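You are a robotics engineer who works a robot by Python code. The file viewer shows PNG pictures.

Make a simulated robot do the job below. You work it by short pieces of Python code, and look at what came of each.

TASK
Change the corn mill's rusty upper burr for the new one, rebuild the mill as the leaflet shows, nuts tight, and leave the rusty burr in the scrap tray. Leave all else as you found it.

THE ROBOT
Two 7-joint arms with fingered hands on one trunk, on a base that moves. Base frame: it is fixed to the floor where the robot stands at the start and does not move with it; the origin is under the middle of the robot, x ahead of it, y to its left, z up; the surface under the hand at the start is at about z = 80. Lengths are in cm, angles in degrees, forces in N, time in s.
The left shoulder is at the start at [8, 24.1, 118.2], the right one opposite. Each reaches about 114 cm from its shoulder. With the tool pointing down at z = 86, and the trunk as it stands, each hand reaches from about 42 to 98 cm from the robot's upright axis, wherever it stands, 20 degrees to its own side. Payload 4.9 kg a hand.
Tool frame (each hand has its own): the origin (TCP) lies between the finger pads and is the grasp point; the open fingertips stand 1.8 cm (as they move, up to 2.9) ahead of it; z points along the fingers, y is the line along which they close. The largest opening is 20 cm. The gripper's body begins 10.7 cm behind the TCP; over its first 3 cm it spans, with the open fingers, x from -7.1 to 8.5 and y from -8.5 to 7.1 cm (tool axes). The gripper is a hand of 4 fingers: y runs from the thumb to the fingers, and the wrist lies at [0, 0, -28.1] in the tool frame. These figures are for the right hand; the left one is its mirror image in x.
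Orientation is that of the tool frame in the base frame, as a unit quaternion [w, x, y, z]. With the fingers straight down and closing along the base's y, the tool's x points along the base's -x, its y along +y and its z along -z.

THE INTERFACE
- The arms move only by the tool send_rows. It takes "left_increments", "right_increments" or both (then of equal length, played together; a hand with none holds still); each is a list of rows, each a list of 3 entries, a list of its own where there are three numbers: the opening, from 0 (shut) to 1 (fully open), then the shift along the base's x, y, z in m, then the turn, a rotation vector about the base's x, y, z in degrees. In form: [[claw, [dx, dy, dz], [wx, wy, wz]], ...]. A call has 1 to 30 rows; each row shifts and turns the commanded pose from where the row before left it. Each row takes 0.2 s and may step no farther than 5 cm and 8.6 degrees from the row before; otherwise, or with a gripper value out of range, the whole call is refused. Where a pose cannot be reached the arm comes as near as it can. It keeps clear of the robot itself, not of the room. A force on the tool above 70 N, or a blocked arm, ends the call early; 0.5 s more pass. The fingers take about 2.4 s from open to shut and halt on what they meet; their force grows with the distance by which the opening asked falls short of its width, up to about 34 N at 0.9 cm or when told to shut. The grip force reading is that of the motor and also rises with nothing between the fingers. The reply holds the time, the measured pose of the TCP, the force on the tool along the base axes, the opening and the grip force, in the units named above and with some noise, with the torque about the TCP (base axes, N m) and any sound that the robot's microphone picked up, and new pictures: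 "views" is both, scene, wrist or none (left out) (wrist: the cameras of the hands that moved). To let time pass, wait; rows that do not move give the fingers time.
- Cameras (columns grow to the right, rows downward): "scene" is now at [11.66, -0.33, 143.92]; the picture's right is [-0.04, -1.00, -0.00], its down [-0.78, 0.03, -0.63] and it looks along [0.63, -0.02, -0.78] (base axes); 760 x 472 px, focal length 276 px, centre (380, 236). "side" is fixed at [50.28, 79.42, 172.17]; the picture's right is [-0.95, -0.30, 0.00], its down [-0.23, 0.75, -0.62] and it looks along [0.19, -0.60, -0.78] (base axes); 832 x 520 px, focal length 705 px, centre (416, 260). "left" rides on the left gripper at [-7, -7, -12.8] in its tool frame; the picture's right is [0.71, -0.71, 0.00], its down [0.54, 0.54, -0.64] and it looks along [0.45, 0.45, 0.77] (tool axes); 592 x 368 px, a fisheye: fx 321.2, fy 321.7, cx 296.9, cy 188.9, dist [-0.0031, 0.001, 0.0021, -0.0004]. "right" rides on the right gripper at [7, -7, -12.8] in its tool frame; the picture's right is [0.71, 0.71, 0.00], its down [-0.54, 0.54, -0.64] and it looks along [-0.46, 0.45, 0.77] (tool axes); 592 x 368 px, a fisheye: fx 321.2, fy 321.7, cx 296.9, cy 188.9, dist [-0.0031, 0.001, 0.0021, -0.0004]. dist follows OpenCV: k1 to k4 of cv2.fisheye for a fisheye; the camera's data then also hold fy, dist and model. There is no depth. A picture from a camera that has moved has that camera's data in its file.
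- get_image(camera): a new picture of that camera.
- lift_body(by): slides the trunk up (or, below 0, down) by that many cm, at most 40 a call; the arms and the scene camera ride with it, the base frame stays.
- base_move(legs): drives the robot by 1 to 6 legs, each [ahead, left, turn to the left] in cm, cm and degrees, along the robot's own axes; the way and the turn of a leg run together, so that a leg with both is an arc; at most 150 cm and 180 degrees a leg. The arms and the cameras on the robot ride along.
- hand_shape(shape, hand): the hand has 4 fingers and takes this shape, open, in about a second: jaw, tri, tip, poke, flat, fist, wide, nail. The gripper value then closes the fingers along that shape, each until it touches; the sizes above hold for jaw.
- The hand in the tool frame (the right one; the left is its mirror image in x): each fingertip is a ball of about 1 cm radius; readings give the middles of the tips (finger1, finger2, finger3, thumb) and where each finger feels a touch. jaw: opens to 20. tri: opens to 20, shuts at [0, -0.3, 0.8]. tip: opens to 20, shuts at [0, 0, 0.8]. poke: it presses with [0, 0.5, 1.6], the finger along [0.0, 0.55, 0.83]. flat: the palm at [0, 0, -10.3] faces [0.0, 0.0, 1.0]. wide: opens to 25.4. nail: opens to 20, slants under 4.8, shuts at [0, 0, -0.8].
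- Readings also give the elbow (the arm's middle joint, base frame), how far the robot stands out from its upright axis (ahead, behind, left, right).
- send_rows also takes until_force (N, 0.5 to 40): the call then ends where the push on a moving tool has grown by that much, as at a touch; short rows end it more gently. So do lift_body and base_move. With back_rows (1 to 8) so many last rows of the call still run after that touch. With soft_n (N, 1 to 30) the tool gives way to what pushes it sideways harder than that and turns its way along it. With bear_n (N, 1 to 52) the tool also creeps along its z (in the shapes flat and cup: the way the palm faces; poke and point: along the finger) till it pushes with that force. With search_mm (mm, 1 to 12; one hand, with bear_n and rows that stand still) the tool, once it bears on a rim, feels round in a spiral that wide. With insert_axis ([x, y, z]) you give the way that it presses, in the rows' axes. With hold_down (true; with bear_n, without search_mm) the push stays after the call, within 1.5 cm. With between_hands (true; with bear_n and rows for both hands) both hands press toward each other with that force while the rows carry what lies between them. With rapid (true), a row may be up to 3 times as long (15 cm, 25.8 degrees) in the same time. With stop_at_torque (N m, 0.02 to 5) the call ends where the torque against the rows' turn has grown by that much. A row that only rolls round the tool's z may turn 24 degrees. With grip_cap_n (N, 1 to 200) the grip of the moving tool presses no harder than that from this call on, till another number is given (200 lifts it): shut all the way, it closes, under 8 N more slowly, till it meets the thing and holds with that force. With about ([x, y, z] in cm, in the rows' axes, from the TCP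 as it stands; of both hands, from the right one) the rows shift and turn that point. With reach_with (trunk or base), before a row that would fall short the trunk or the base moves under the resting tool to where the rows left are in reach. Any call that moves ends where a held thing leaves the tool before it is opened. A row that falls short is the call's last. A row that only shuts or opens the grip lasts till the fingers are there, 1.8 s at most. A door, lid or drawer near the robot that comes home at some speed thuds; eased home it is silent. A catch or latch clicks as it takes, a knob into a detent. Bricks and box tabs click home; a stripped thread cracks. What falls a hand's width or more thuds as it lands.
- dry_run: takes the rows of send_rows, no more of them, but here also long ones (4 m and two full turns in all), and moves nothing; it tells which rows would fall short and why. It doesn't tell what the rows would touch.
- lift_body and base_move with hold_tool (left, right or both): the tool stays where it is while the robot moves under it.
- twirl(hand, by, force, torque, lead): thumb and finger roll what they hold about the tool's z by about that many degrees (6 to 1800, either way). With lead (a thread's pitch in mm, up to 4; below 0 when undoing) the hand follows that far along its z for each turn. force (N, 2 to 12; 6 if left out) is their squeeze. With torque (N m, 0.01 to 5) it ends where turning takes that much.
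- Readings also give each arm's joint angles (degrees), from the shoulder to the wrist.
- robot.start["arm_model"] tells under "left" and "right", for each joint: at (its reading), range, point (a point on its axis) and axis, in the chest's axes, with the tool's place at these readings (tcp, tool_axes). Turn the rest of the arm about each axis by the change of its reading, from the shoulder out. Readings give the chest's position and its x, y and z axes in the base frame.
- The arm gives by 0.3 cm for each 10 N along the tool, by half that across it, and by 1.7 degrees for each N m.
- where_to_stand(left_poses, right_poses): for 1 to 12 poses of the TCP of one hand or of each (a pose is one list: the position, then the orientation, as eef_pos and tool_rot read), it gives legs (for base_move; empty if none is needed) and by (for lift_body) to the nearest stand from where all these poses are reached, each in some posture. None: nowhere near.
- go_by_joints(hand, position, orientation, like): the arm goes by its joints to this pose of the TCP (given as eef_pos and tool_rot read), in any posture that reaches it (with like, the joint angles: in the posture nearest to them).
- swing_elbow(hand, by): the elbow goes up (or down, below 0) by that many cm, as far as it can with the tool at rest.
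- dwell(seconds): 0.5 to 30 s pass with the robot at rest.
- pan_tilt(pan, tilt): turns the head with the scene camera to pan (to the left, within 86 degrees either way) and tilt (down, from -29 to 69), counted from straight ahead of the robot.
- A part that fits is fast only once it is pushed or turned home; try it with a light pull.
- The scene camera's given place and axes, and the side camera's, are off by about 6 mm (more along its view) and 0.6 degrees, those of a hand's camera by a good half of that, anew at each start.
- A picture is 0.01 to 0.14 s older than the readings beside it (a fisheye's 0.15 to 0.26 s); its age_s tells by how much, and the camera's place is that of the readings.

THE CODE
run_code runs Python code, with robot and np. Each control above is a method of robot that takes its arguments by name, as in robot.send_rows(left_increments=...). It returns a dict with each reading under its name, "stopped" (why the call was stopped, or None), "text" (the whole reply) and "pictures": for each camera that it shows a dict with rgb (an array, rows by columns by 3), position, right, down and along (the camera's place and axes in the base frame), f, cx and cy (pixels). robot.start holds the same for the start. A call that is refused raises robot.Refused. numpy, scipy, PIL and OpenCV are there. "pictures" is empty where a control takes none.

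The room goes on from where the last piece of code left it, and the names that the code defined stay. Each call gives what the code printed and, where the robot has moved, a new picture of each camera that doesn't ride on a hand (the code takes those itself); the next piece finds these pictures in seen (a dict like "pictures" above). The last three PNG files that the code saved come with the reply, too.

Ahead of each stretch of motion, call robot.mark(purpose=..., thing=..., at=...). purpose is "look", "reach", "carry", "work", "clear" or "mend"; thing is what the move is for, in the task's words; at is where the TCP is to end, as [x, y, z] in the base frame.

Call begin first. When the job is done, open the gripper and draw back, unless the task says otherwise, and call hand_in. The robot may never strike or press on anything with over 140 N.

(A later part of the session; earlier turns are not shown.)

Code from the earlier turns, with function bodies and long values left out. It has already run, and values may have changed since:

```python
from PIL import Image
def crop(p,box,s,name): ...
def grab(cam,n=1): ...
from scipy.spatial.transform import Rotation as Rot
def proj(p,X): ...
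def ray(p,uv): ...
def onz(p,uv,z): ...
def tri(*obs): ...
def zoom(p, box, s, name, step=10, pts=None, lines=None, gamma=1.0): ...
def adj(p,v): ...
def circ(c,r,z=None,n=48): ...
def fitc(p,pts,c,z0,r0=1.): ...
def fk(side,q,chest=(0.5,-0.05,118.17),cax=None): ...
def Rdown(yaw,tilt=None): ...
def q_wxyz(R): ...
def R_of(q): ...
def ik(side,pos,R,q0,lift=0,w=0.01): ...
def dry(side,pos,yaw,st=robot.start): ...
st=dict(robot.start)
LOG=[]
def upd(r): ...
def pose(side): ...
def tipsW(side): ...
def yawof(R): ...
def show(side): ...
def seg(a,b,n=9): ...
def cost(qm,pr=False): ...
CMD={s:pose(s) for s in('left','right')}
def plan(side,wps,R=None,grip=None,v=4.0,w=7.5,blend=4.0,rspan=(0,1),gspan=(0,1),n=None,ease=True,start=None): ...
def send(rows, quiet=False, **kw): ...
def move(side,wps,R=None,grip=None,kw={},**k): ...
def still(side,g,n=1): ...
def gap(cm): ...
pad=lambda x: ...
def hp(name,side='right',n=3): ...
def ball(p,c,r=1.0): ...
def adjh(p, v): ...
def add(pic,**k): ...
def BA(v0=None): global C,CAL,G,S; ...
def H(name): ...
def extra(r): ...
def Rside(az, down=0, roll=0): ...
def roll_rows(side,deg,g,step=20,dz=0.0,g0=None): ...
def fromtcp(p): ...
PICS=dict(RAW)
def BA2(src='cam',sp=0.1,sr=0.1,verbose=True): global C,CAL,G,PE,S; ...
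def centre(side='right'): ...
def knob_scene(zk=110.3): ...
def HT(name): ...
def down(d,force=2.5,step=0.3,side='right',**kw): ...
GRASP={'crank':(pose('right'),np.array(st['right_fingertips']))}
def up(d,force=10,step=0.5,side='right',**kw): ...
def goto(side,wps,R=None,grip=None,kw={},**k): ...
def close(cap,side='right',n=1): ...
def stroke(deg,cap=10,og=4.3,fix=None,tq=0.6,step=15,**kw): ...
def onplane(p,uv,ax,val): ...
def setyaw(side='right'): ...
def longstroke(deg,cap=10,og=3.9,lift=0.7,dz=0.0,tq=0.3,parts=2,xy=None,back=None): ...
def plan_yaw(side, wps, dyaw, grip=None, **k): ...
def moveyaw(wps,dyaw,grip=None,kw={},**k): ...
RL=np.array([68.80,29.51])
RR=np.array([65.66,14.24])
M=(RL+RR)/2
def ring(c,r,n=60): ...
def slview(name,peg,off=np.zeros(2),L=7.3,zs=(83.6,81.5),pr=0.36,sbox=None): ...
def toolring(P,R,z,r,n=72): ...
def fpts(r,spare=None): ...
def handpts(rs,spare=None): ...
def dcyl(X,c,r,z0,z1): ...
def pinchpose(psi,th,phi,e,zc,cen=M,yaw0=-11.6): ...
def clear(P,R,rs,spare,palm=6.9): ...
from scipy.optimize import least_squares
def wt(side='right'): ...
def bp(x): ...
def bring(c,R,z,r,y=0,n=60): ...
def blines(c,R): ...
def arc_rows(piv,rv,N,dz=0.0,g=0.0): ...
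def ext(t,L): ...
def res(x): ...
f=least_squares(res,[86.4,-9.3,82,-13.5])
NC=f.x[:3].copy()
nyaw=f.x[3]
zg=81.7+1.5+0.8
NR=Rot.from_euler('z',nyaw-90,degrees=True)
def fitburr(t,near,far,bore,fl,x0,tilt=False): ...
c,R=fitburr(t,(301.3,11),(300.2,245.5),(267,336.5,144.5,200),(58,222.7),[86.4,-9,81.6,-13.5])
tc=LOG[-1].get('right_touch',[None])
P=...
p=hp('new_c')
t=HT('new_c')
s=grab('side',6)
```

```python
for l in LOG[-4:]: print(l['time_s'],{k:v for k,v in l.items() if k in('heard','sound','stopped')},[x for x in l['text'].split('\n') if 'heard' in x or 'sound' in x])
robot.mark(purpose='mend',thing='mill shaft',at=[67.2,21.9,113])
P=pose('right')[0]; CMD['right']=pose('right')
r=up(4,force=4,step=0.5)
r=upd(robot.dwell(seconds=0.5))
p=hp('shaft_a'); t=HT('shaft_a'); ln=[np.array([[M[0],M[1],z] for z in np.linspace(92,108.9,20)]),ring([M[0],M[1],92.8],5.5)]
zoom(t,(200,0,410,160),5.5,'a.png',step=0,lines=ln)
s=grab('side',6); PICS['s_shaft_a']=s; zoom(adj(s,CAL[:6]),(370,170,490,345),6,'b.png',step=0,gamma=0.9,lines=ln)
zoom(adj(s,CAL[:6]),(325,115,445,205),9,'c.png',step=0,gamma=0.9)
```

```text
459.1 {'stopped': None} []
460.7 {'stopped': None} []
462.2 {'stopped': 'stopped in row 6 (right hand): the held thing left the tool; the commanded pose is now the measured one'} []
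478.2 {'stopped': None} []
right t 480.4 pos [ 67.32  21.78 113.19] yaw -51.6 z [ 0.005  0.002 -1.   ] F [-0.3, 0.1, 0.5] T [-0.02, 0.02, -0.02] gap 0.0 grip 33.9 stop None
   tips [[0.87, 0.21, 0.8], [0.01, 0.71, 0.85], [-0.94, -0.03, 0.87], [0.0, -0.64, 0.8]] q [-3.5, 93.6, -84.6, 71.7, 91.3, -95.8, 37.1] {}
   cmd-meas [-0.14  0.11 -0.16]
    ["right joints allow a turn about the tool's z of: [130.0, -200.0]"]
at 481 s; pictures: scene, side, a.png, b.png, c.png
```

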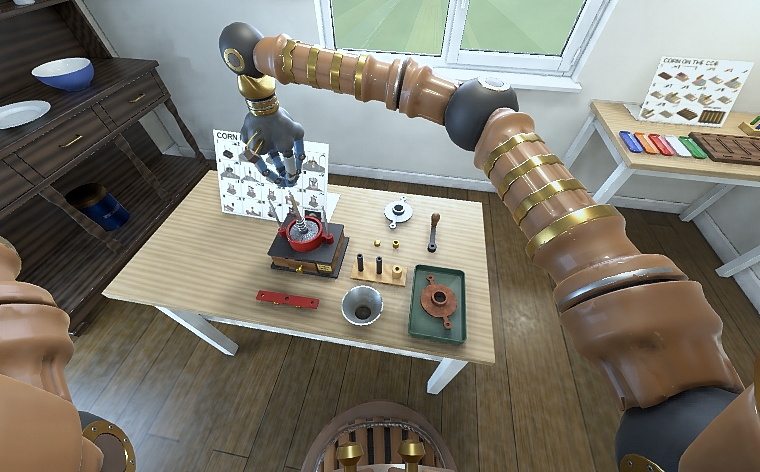

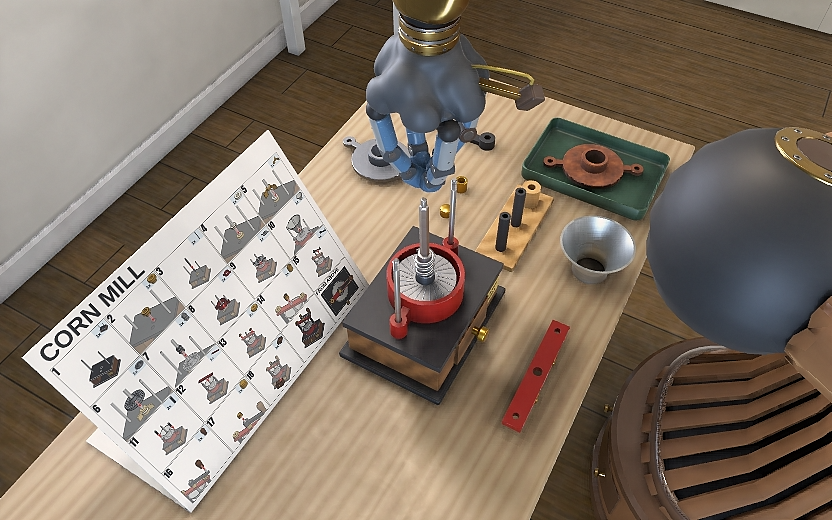

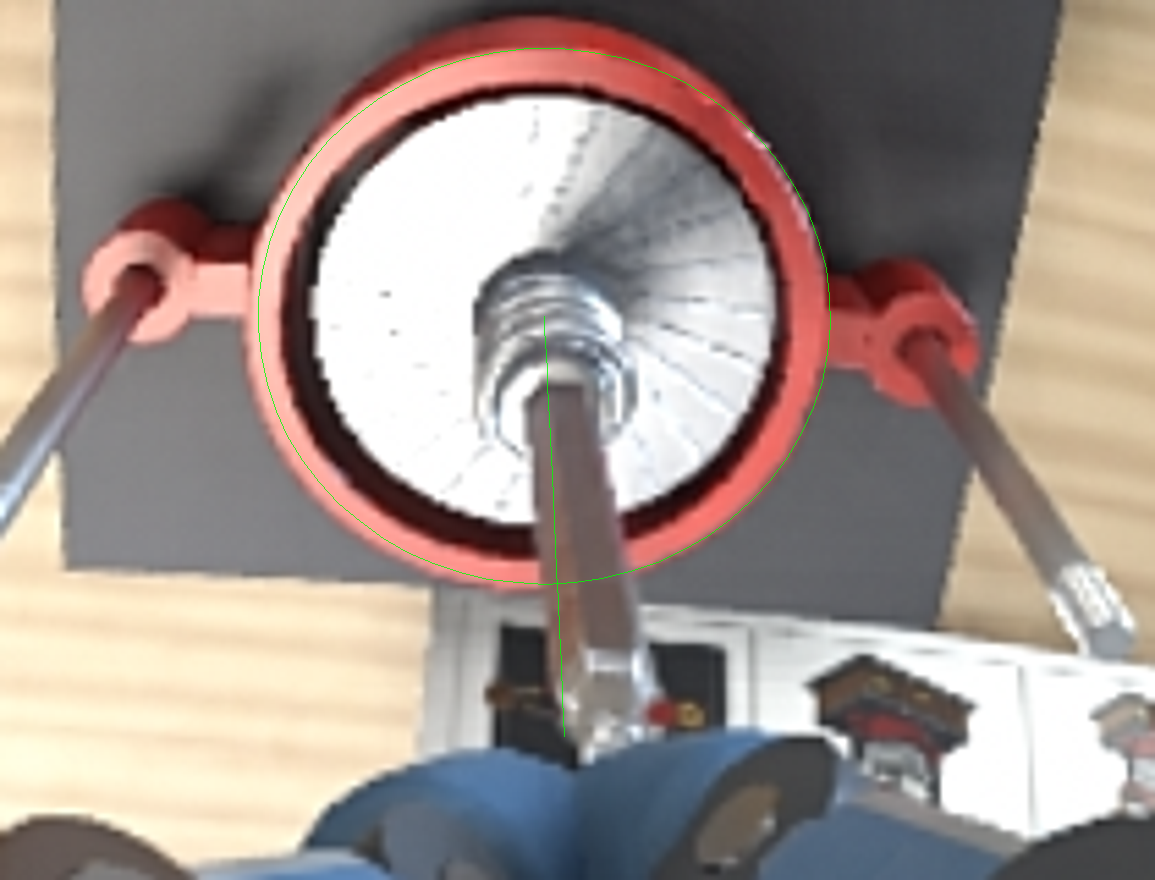

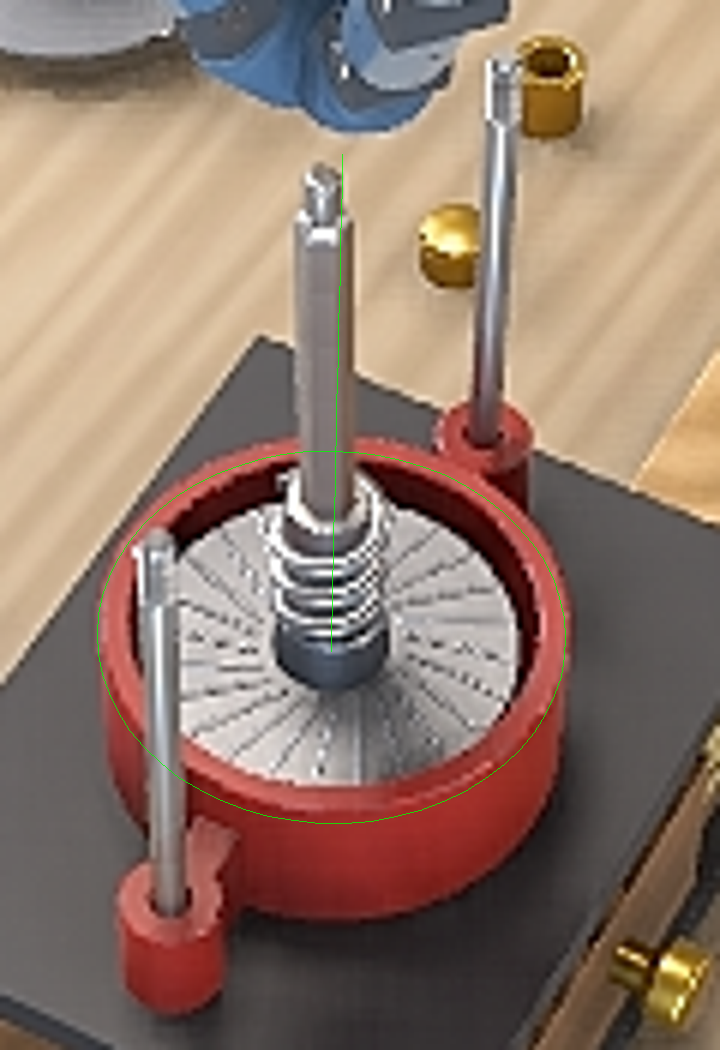

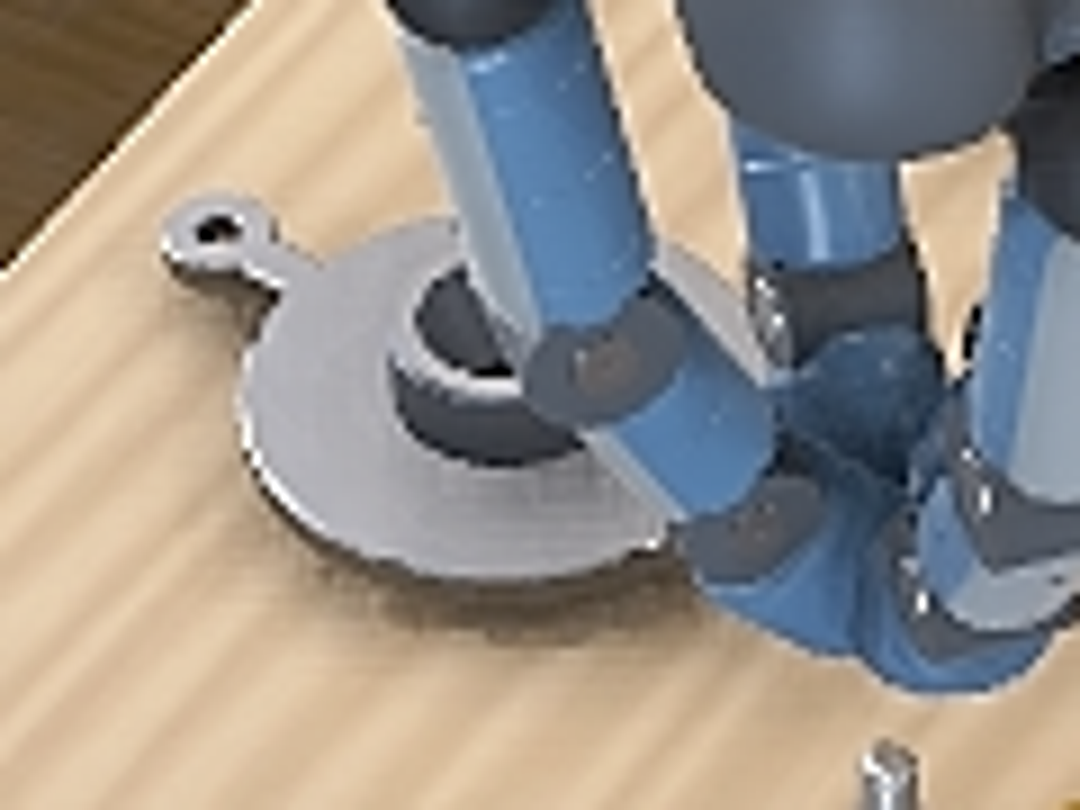

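```python
sa=adj(PICS['s_shaft_a'],CAL[:6]); t=HT('new_c')
# offset of the side camera here, from the earlier picture
so=np.array([325+132/10,125+184/10])-proj(sa,[c+R.apply([0,7.8,0])])[0]
e1=onz(sa,np.array([325+217/9,115+228/9])-so,81.7); e0=onz(t,(252/2,284/2),81.7); e1b=onz(t,(268/2,420/2),81.7); cb=onz(t,(253/2,369/2),83.6)
print(e1,e0,e1b,cb)
e1=np.array(e1).ravel(); e0=np.array(e0).ravel(); e1b=np.array(e1b).ravel()
NC=(e0+e1b)/2; d=e1b-e0; nyaw=np.degrees(np.arctan2(d[1],d[0])); print(NC,nyaw)
robot.mark(purpose='mend',thing='new upper burr',at=[NC[0],NC[1],83.7])
setyaw()
r=move('right',[[72,11,113],[NC[0]-1,NC[1]+1.5,100],[NC[0],NC[1],93],[NC[0],NC[1],86.0]],Rdown(nyaw-45),gap(7),blend=[5,6,3],rspan=(0,0.7),gspan=(0.1,0.6))
NR=Rot.from_euler('z',nyaw-90,degrees=True)
p=hp('new_d'); t=HT('new_d'); zoom(t,(190,0,410,260),4.4,'a.png',step=10,lines=blines(NC,NR))
```

```text
[ 92.36778802 -12.33021892  81.7       ] [77.28105398 -6.66293651 81.7       ] [ 91.44868806 -11.75957582  81.7       ] [84.14258148 -8.90607465 83.6       ]
[84.36487102 -9.21125616 81.7       ] -19.785596620934594
right t 484.4 pos [84.3  -9.23 85.95] yaw -65.0 z [ 0.008  0.002 -1.   ] F [-0.2, 0.4, 0.8] T [-0.01, 0.01, 0.01] gap 7.11 grip 0.0 stop None
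   tips [[4.52, 0.02, 0.79], [-0.02, 4.49, 0.68], [-4.46, 0.04, 0.86], [0.0, -4.44, 0.82]] q [17.5, 76.5, -94.7, 57.6, 80.6, -78.2, 16.5] {}
   cmd-meas [0.06 0.02 0.05]
    ["right joints allow a turn about the tool's z of: [160.0, -180.0]"]
at 484 s; pictures: scene, side, a.png
```

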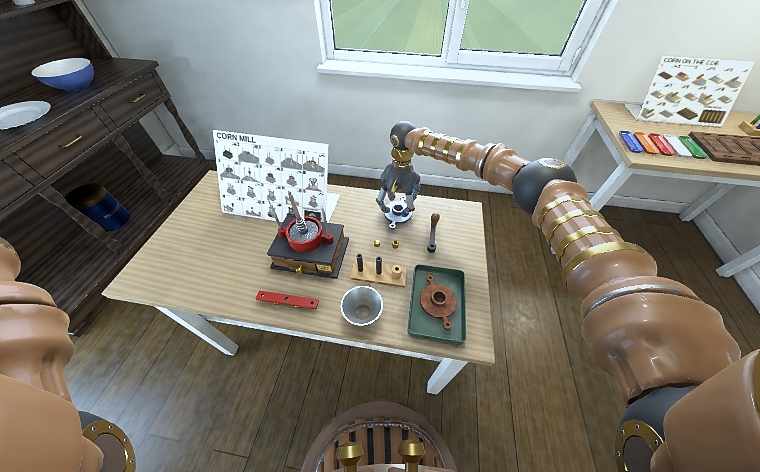

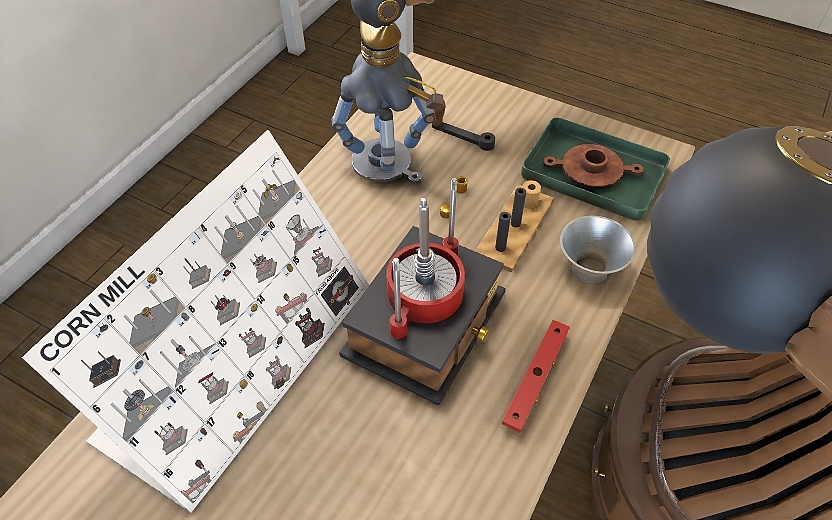

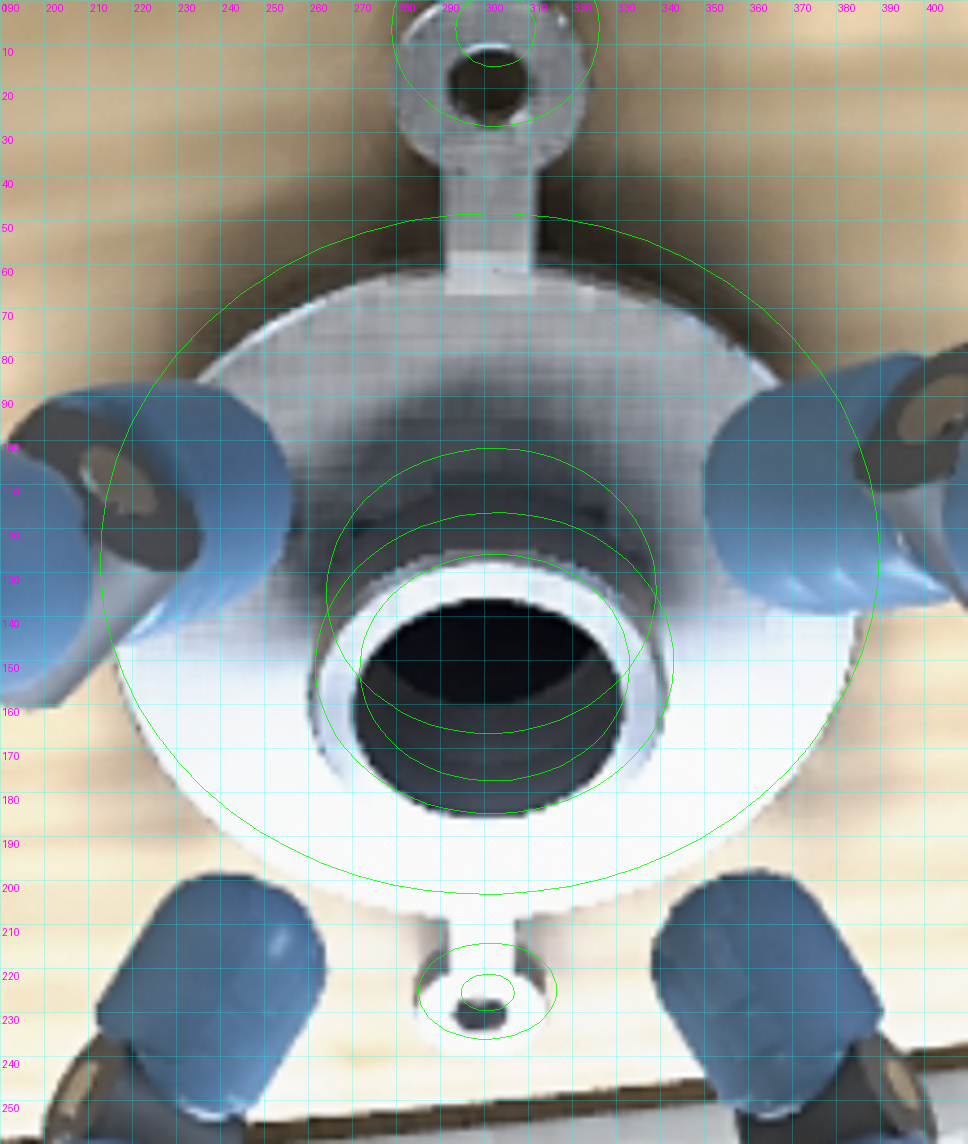

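```python
c,R=fitburr(t,(301,19.5),(299,230.3),(270,332,136,185.8),(60.3,209.3),[85,-9.3,81.7,-19])
nyaw=yaw_=np.degrees(np.arctan2(*R.apply([0,1,0])[[1,0]]))
r=goto('right',[[c[0],c[1],84.9],[c[0],c[1],84.2]],Rdown(nyaw-45),gap(5.8),v=0.9,blend=0.3,kw=dict(until_force=3))
if not r['stopped']:
    r=down(0.9,force=2,step=0.15); wt()
p=hp('new_e'); t=HT('new_e'); zoom(t,(190,0,410,270),4.2,'a.png',step=10,lines=blines(c,R))
```

```text
[ 84.98  -9.53  81.61 -19.94] [ 0.2 -0.5  0.3  0.6  0.5 -1.  -0.1 -0.   0.4 -0.4]
right t 485.9 pos [84.99 -9.52 84.46] yaw -64.8 z [-0.002  0.001 -1.   ] F [0.6, -0.2, -0.3] T [0.01, 0.0, -0.01] gap 5.6 grip 0.1 stop None
   tips [[3.44, -0.03, 0.67], [0.03, 3.37, 0.78], [-3.39, -0.03, 0.67], [-0.06, -3.56, 0.66]] q [15.7, 75.3, -94.2, 53.0, 80.6, -77.6, 13.7] {}
   cmd-meas [-0.01 -0.01 -0.26]
    ["right joints allow a turn about the tool's z of: [160.0, -180.0]"]
right t 487.3 pos [85.15 -9.51 83.6 ] yaw -64.8 z [-0.001  0.003 -1.   ] F [0.2, 0.3, -0.2] T [-0.01, 0.01, -0.03] gap 5.66 grip 0.1 stop None
   tips [[3.86, -0.06, 0.84], [-0.04, 3.74, 0.78], [-3.75, 0.04, 0.76], [0.02, -3.94, 0.78]] q [15.2, 74.6, -94.1, 51.8, 80.3, -77.0, 13.1] {}
   cmd-meas [-0.17 -0.02 -0.3 ]
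    ["right joints allow a turn about the tool's z of: [160.0, -180.0]"]
tips [[83.45, -6.04, 82.77], [88.55, -7.95, 82.82], [86.78, -12.89, 82.83], [81.57, -11.17, 82.82]]
at 487 s; pictures: scene, side, a.png
```

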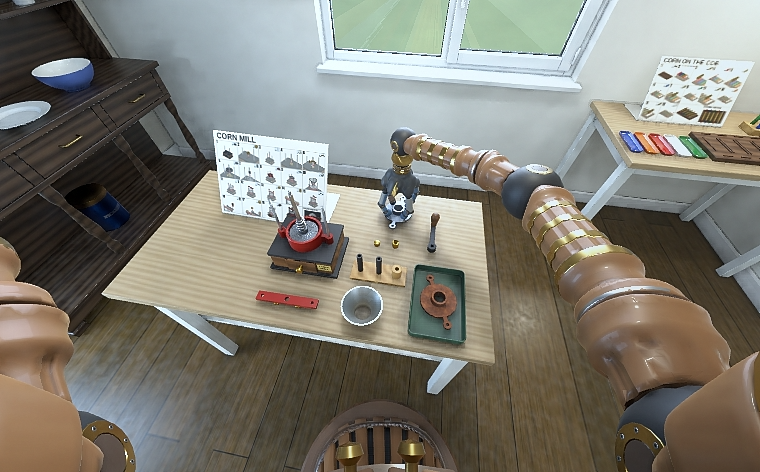

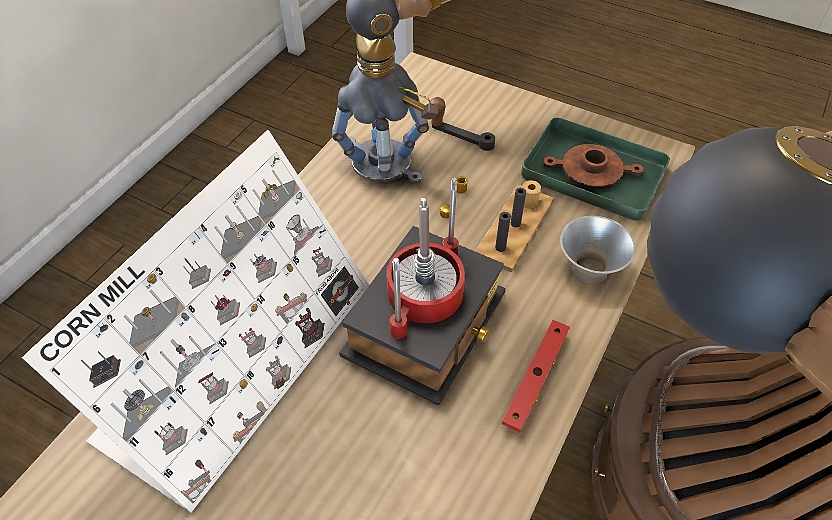

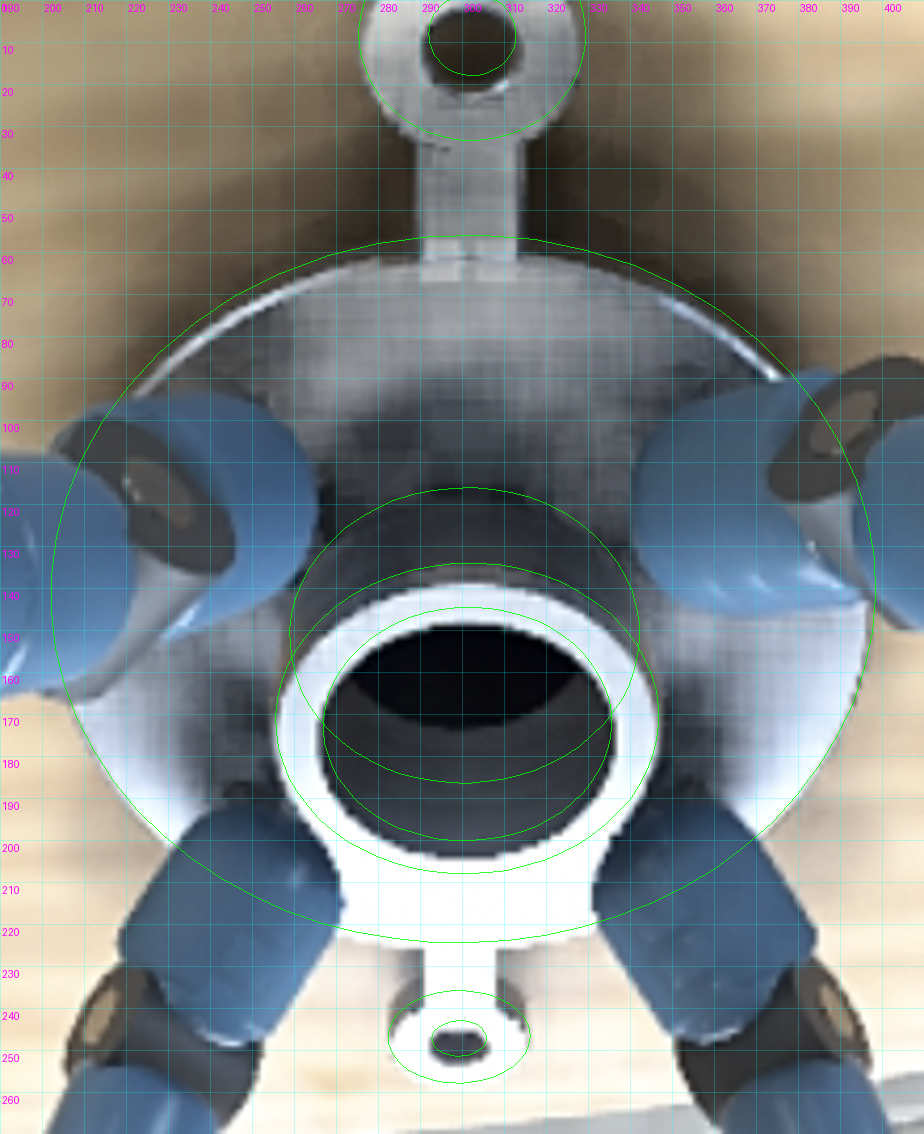

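```python
c2,R2=fitburr(t,(301.5,11.7),(299.2,249.2),(265.5,336.5,148.3,204),(60,225.8),[85,-9.5,81.7,-19.9]); print('pad above flange',pose('right')[0][2]-0.8-c2[2])
r=close(30,n=2); cc=centre(); GRASP['new']=pose('right'); hp('new_f')
if all(LOG[-1].get('right_touch',[None])):
    robot.mark(purpose='carry',thing='new upper burr',at=[M[0],M[1],98.8])
    CMD['right']=(pose('right')[0],CMD['right'][1]); P=CMD['right'][0]
    r=move('right',[[P[0],P[1],P[2]+1.2]],v=0.6); hp('new_g')
    r=upd(robot.dwell(seconds=2)); show('right'); hp('new_h')
def borefit(name):
    a=PICS[name]['rgb'].astype(float).mean(2); sub=a[135:215,255:345]; m=np.clip((170-sub)/60,0,1)
    from scipy import ndimage as ni
    lab,_=ni.label(m>0.5); k=lab[35,45]; msk=ni.binary_dilation(lab==k); w=m*msk; yy,xx=np.mgrid[135:215,255:345]
    return round((w*xx).sum()/w.sum()+.5,2),round((w*yy).sum()/w.sum()+.5,2),round(w.sum(),0)
for nme in('new_b','new_e','new_f','new_g','new_h'): print(nme,borefit(nme))
Image.fromarray(PICS['new_h']['rgb']).resize((1184,736),Image.BICUBIC).save('a.png')
```

```text
[ 85.1   -9.59  81.71 -19.79] [ 0.1 -0.2  0.1  0.4  0.7 -0.9 -0.5 -0.4  0.3  0.7]
pad above flange 1.0933206689209811
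right t 488.9 pos [85.08 -9.54 83.43] yaw -64.8 z [-0.002  0.001 -1.   ] F [-2.7, -1.0, 0.0] T [-0.04, -0.02, -0.02] gap 3.95 grip 29.9 stop None
   tips [[2.78, 0.05, 0.66], [0.09, 2.99, 0.84], [-2.99, 0.1, 0.73], [0.08, -2.84, 0.75]] q [15.2, 74.6, -94.2, 51.8, 80.3, -77.0, 13.1] {'right_touch': [[2.2, 0.06, 0.74], [-0.07, 2.44, 0.83], [-2.3, -0.06, 0.81], [0.06, -2.22, 0.8]]}
   cmd-meas [-0.1   0.01 -0.13]
    ["right joints allow a turn about the tool's z of: [160.0, -180.0]"]
   centre tool [-0.1   0.08] r 2.9 world [85.19 -9.6  82.68]
right t 490.0 pos [85.19 -9.59 84.79] yaw -64.8 z [-0.002  0.001 -1.   ] F [0.2, 0.7, -7.8] T [0.0, 0.03, -0.01] gap 3.95 grip 30.0 stop None
   tips [[2.79, -0.12, 0.81], [0.09, 2.99, 0.84], [-3.01, 0.16, 0.76], [0.08, -2.84, 0.75]] q [16.0, 75.3, -93.7, 53.6, 80.2, -78.1, 13.9] {'right_touch': [[2.29, -0.05, 0.72], [-0.04, 2.41, 0.77], [-2.3, 0.09, 0.73], [-0.01, -2.22, 0.77]]}
   cmd-meas [-0.11  0.05 -0.16]
    ["right joints allow a turn about the tool's z of: [160.0, -180.0]"]
right t 492.0 pos [85.16 -9.58 84.7 ] yaw -64.8 z [-0.002  0.001 -1.   ] F [0.6, 0.2, -6.6] T [-0.03, -0.05, 0.02] gap 3.95 grip 30.4 stop None
   tips [[2.81, 0.08, 0.7], [0.09, 2.99, 0.84], [-3.0, -0.06, 0.68], [0.08, -2.84, 0.75]] q [16.0, 75.3, -93.7, 53.5, 80.2, -78.1, 13.9] {'right_touch': [[2.21, 0.11, 0.82], [0.0, 2.41, 0.81], [-2.3, -0.02, 0.73], [0.03, -2.24, 0.76]]}
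new_b (np.float64(302.01), np.float64(172.55), np.float64(3047.0))
new_e (np.float64(301.12), np.float64(176.3), np.float64(3122.0))
new_f (np.float64(302.67), np.float64(179.29), np.float64(3161.0))
new_g (np.float64(302.79), np.float64(179.21), np.float64(3163.0))
new_h (np.float64(302.6), np.float64(179.3), np.float64(3145.0))
at 492 s; pictures: scene, side, a.png
```

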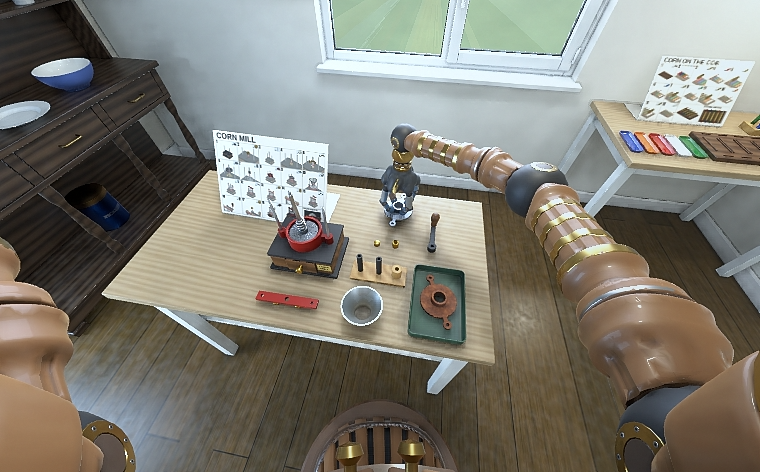

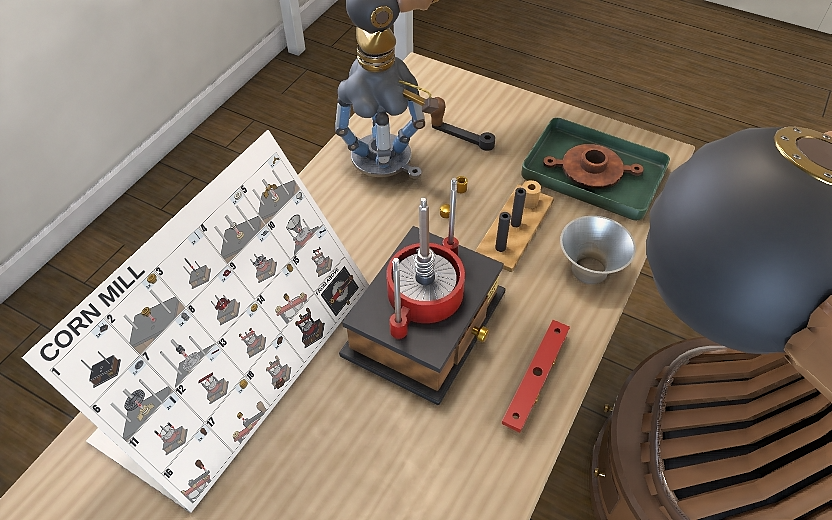

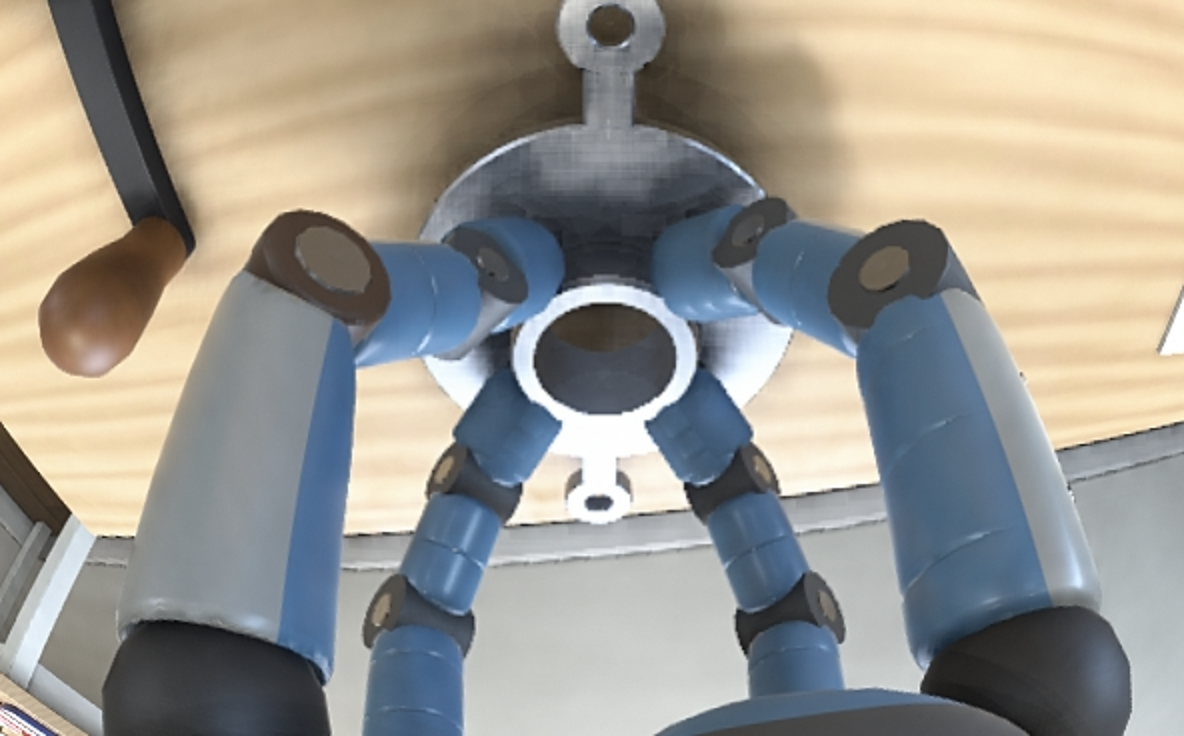

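```python
class Halt(Exception): pass
def ok(r):
    if r['stopped']: raise Halt(r['stopped'])
    return r
try:
    P=CMD['right'][0]
    rows=plan('right',[[P[0]-0.5,P[1]+0.5,94],[80,-2,108],[72,11,116.5],[M[0],M[1],116],[M[0],M[1],113.4]],R=Rdown(33.4),blend=[4,6,5,1.5],rspan=(0.15,0.85),v=2.4,w=6)
    print(len(rows),robot.dry_run(right_increments=rows[:30])['text'][:60])
    r=ok(send({'right':rows})); centre(); hp('new_i'); print(borefit('new_i'))
    assert st['right_wrist_force'][2]<-5
    r=ok(goto('right',[[M[0]+0.05,M[1]+0.05,108.6]],v=1.2,kw=dict(until_force=3))); centre()
except Halt as e: print('HALT',e)
p=hp('new_j'); t=HT('new_j'); Image.fromarray(p['rgb']).resize((1184,736),Image.BICUBIC).save('a.png')
s=grab('side',6); PICS['s_new_j']=s; zoom(adj(s,CAL[:6]),(370,150,490,300),7,'b.png',step=0,gamma=0.9)
```

```text
27 every row is in reach
right fingertips at the last pose, as 
right t 498.5 pos [ 67.28  21.96 113.34] yaw 33.4 z [-0.002  0.006 -1.   ] F [-0.9, 0.1, -6.8] T [0.0, -0.02, 0.0] gap 3.92 grip 30.1 stop None
   tips [[2.81, 0.08, 0.7], [0.09, 2.99, 0.84], [-3.0, -0.06, 0.68], [0.08, -2.84, 0.75]] q [-3.4, 94.5, -84.4, 71.4, 92.4, -96.3, -48.1] {'right_touch': [[2.19, 0.13, 0.81], [0.02, 2.41, 0.82], [-2.36, 0.03, 0.82], [0.01, -2.2, 0.73]]}
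   cmd-meas [-0.05 -0.09  0.06]
    ["right joints allow a turn about the tool's z of: [220.0, -120.0]"]
   centre tool [-0.1   0.08] r 2.91 world [ 67.32  22.08 112.6 ]
(np.float64(299.74), np.float64(176.26), np.float64(5837.0))
right t 501.3 pos [ 67.3   21.89 108.82] yaw 33.4 z [ 0.     0.006 -1.   ] F [0.0, -0.5, -7.2] T [-0.01, 0.03, -0.01] gap 3.92 grip 29.5 stop None
   tips [[2.83, -0.07, 0.78], [0.09, 2.99, 0.84], [-2.9, -0.05, 0.72], [0.08, -2.84, 0.75]] q [-3.1, 91.6, -86.4, 72.4, 90.4, -93.4, -47.8] {'right_touch': [[2.14, 0.04, 0.84], [0.05, 2.46, 0.82], [-2.31, 0.0, 0.82], [0.02, -2.23, 0.86]]}
   cmd-meas [-0.02  0.04 -0.22]
    ["right joints allow a turn about the tool's z of: [220.0, -120.0]"]
   centre tool [-0.03  0.08] r 2.89 world [ 67.29  21.98 108.05]
at 501 s; pictures: scene, side, a.png, b.png
```

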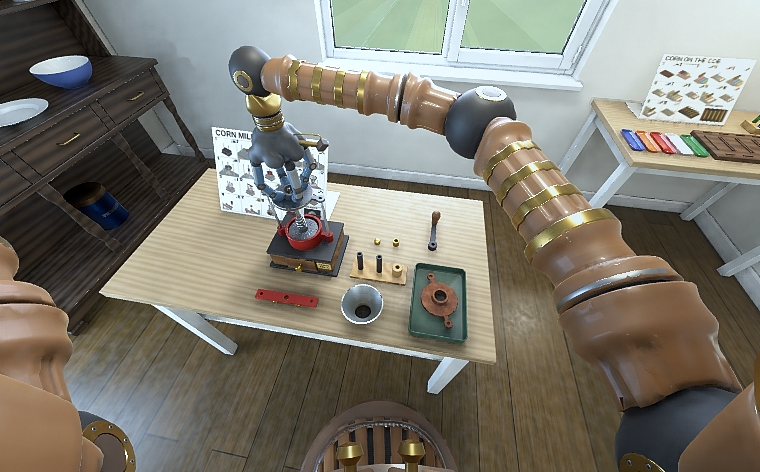

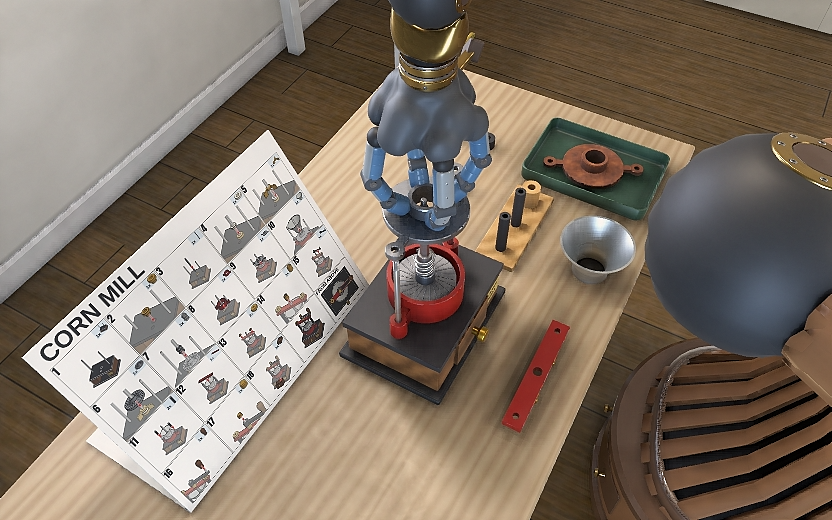

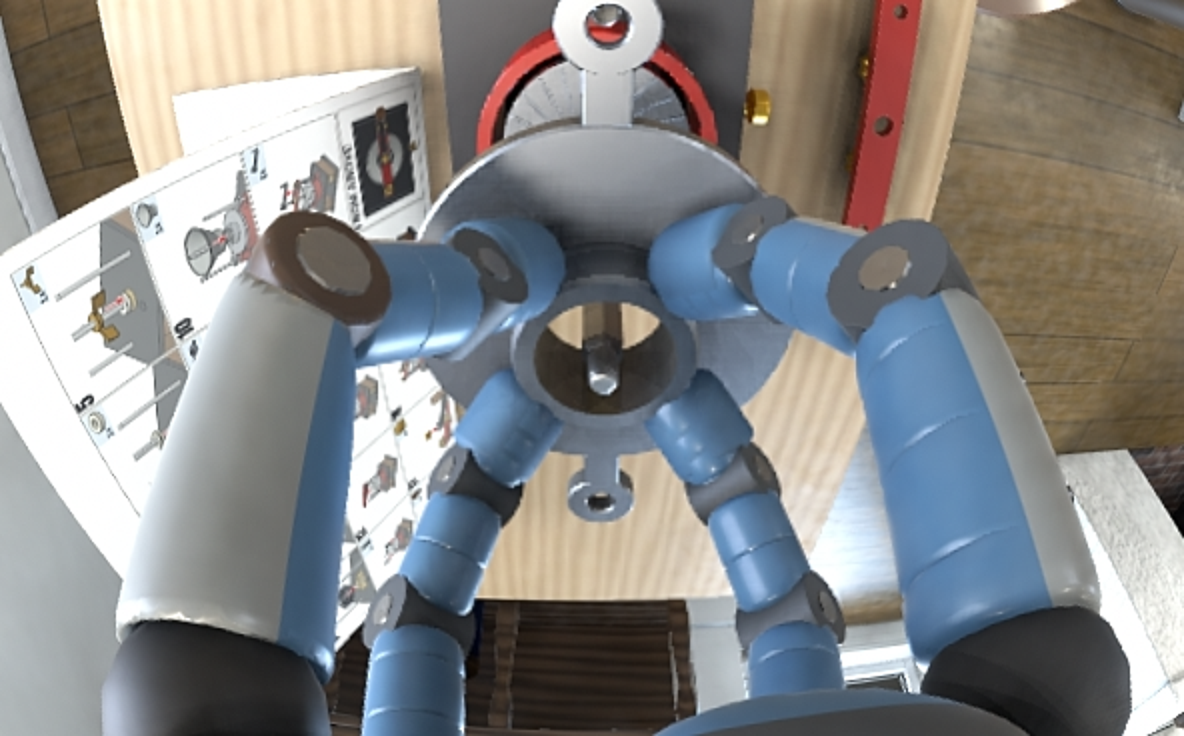

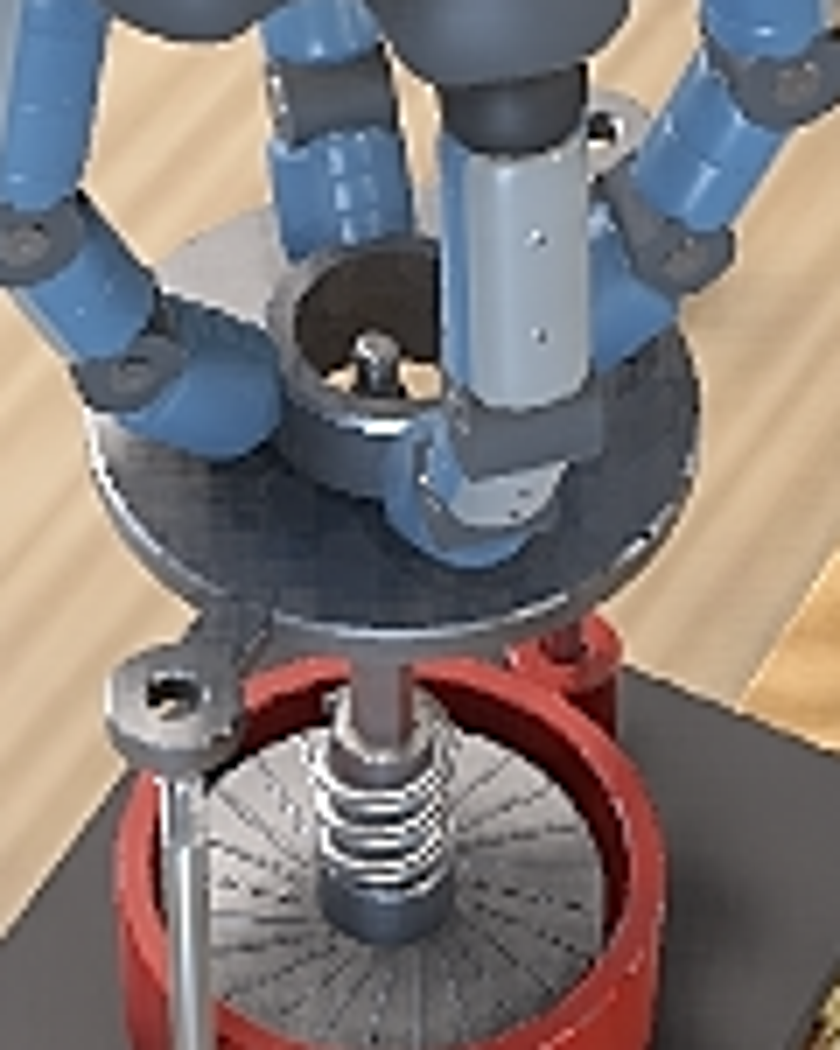

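```python
def earview(name,zflange):
    t=HT(name); sa=adj(PICS['s_'+name],CAL[:6])
    ln=[ring([RR[0],RR[1],104.55],0.4),ring([RR[0],RR[1],zflange],0.5),ring([RL[0],RL[1],zflange],0.5),ring([RL[0],RL[1],104.55],0.4)]
    A=zoom(t,(272,0,336,44),12,None,step=5,lines=ln); B=zoom(t,(272,222,336,266),12,None,step=5,lines=ln)
    u,v=proj(sa,[[RL[0],RL[1],104.55]])[0]
    Cc=zoom(sa,(u-16,v-26,u+16,v+40),16,None,step=5,lines=ln+[np.array([[RL[0],RL[1],z] for z in (94,108)])])
    im=Image.new('RGB',(768+512,1056)); im.paste(A,(0,0)); im.paste(B,(0,528)); im.paste(Cc,(768,0)); im.save('a.png')
    print('hand',proj(t,[[RR[0],RR[1],104.55],[RR[0],RR[1],zflange],[RL[0],RL[1],zflange]]).round(1).tolist(),'side',proj(sa,[[RL[0],RL[1],104.55],[RL[0],RL[1],zflange],[RL[0],RL[1],97]]).round(1).tolist())
earview('new_j',108.82-1.72)
```

```text
hand [[303.9, 5.3], [305.5, 11.8], [301.6, 250.5]] side [[396.4, 261.1], [396.1, 247.7], [397.5, 297.2]]
at 501 s; pictures: a.png
```

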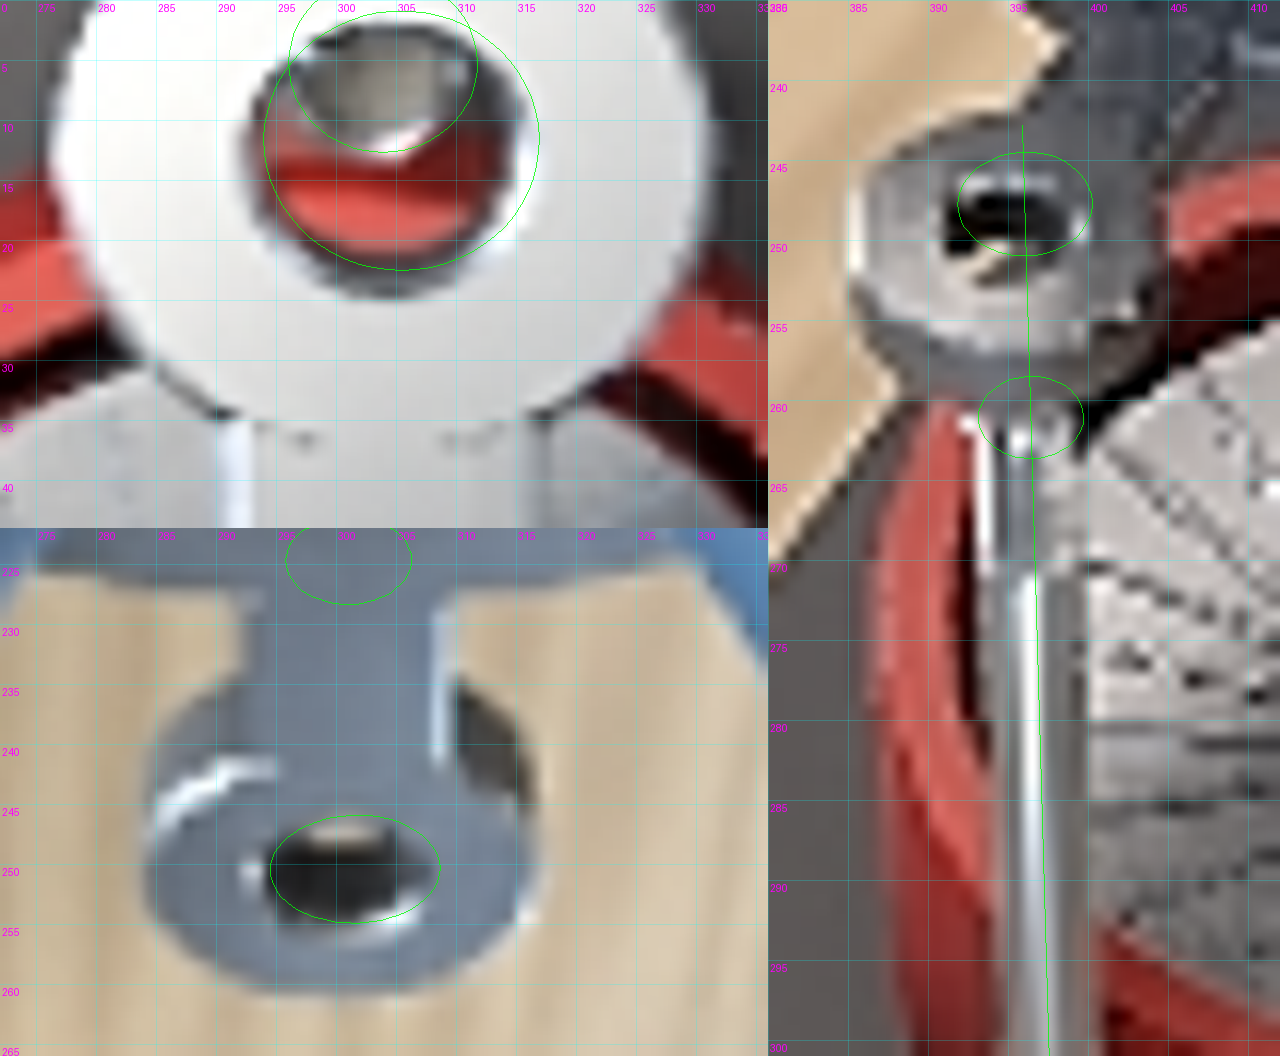

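```python
P=pose('right')[0]
r=goto('right',[[P[0]-0.09,P[1]-0.04,107.6]],v=0.6)
tgt=P[:2]+[-0.09,-0.04]; print('err',(pose('right')[0][:2]-tgt).round(2))
r=down(2.4,force=4,step=0.2)
hp('new_k'); PICS['s_new_k']=grab('side',6); earview('new_k',pose('right')[0][2]-1.72)
```

```text
right t 502.3 pos [ 67.14  21.81 107.41] yaw 33.4 z [-0.001  0.004 -1.   ] F [-0.4, -0.5, -7.2] T [-0.01, 0.01, -0.03] gap 3.92 grip 30.3 stop None
   tips [[2.83, -0.07, 0.78], [0.09, 2.99, 0.84], [-2.9, -0.05, 0.72], [0.08, -2.84, 0.75]] q [-2.9, 90.6, -86.8, 72.8, 89.6, -92.8, -47.6] {'right_touch': [[2.21, 0.02, 0.78], [0.03, 2.38, 0.76], [-2.35, -0.01, 0.84], [0.06, -2.3, 0.86]]}
   cmd-meas [0.07 0.04 0.19]
    ["right joints allow a turn about the tool's z of: [220.0, -120.0]"]
err [-0.07 -0.04]
right t 505.0 pos [ 67.18  21.76 105.12] yaw 33.4 z [-0.002  0.001 -1.   ] F [0.2, -0.1, -7.6] T [0.01, 0.03, -0.03] gap 3.92 grip 29.3 stop None
   tips [[2.83, -0.07, 0.78], [0.09, 2.99, 0.84], [-2.9, -0.05, 0.72], [0.08, -2.84, 0.75]] q [-2.8, 88.8, -87.4, 72.9, 88.1, -91.7, -47.7] {'right_touch': [[2.18, 0.02, 0.82], [0.1, 2.43, 0.79], [-2.26, -0.06, 0.75], [0.0, -2.1, 0.8]]}
   cmd-meas [0.03 0.09 0.08]
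    ["right joints allow a turn about the tool's z of: [220.0, -120.0]"]
hand [[304.0, 18.9], [303.3, 15.1], [300.3, 252.4]] side [[396.4, 261.1], [396.6, 266.9], [397.5, 297.2]]
at 505 s; pictures: scene, side, a.png
```

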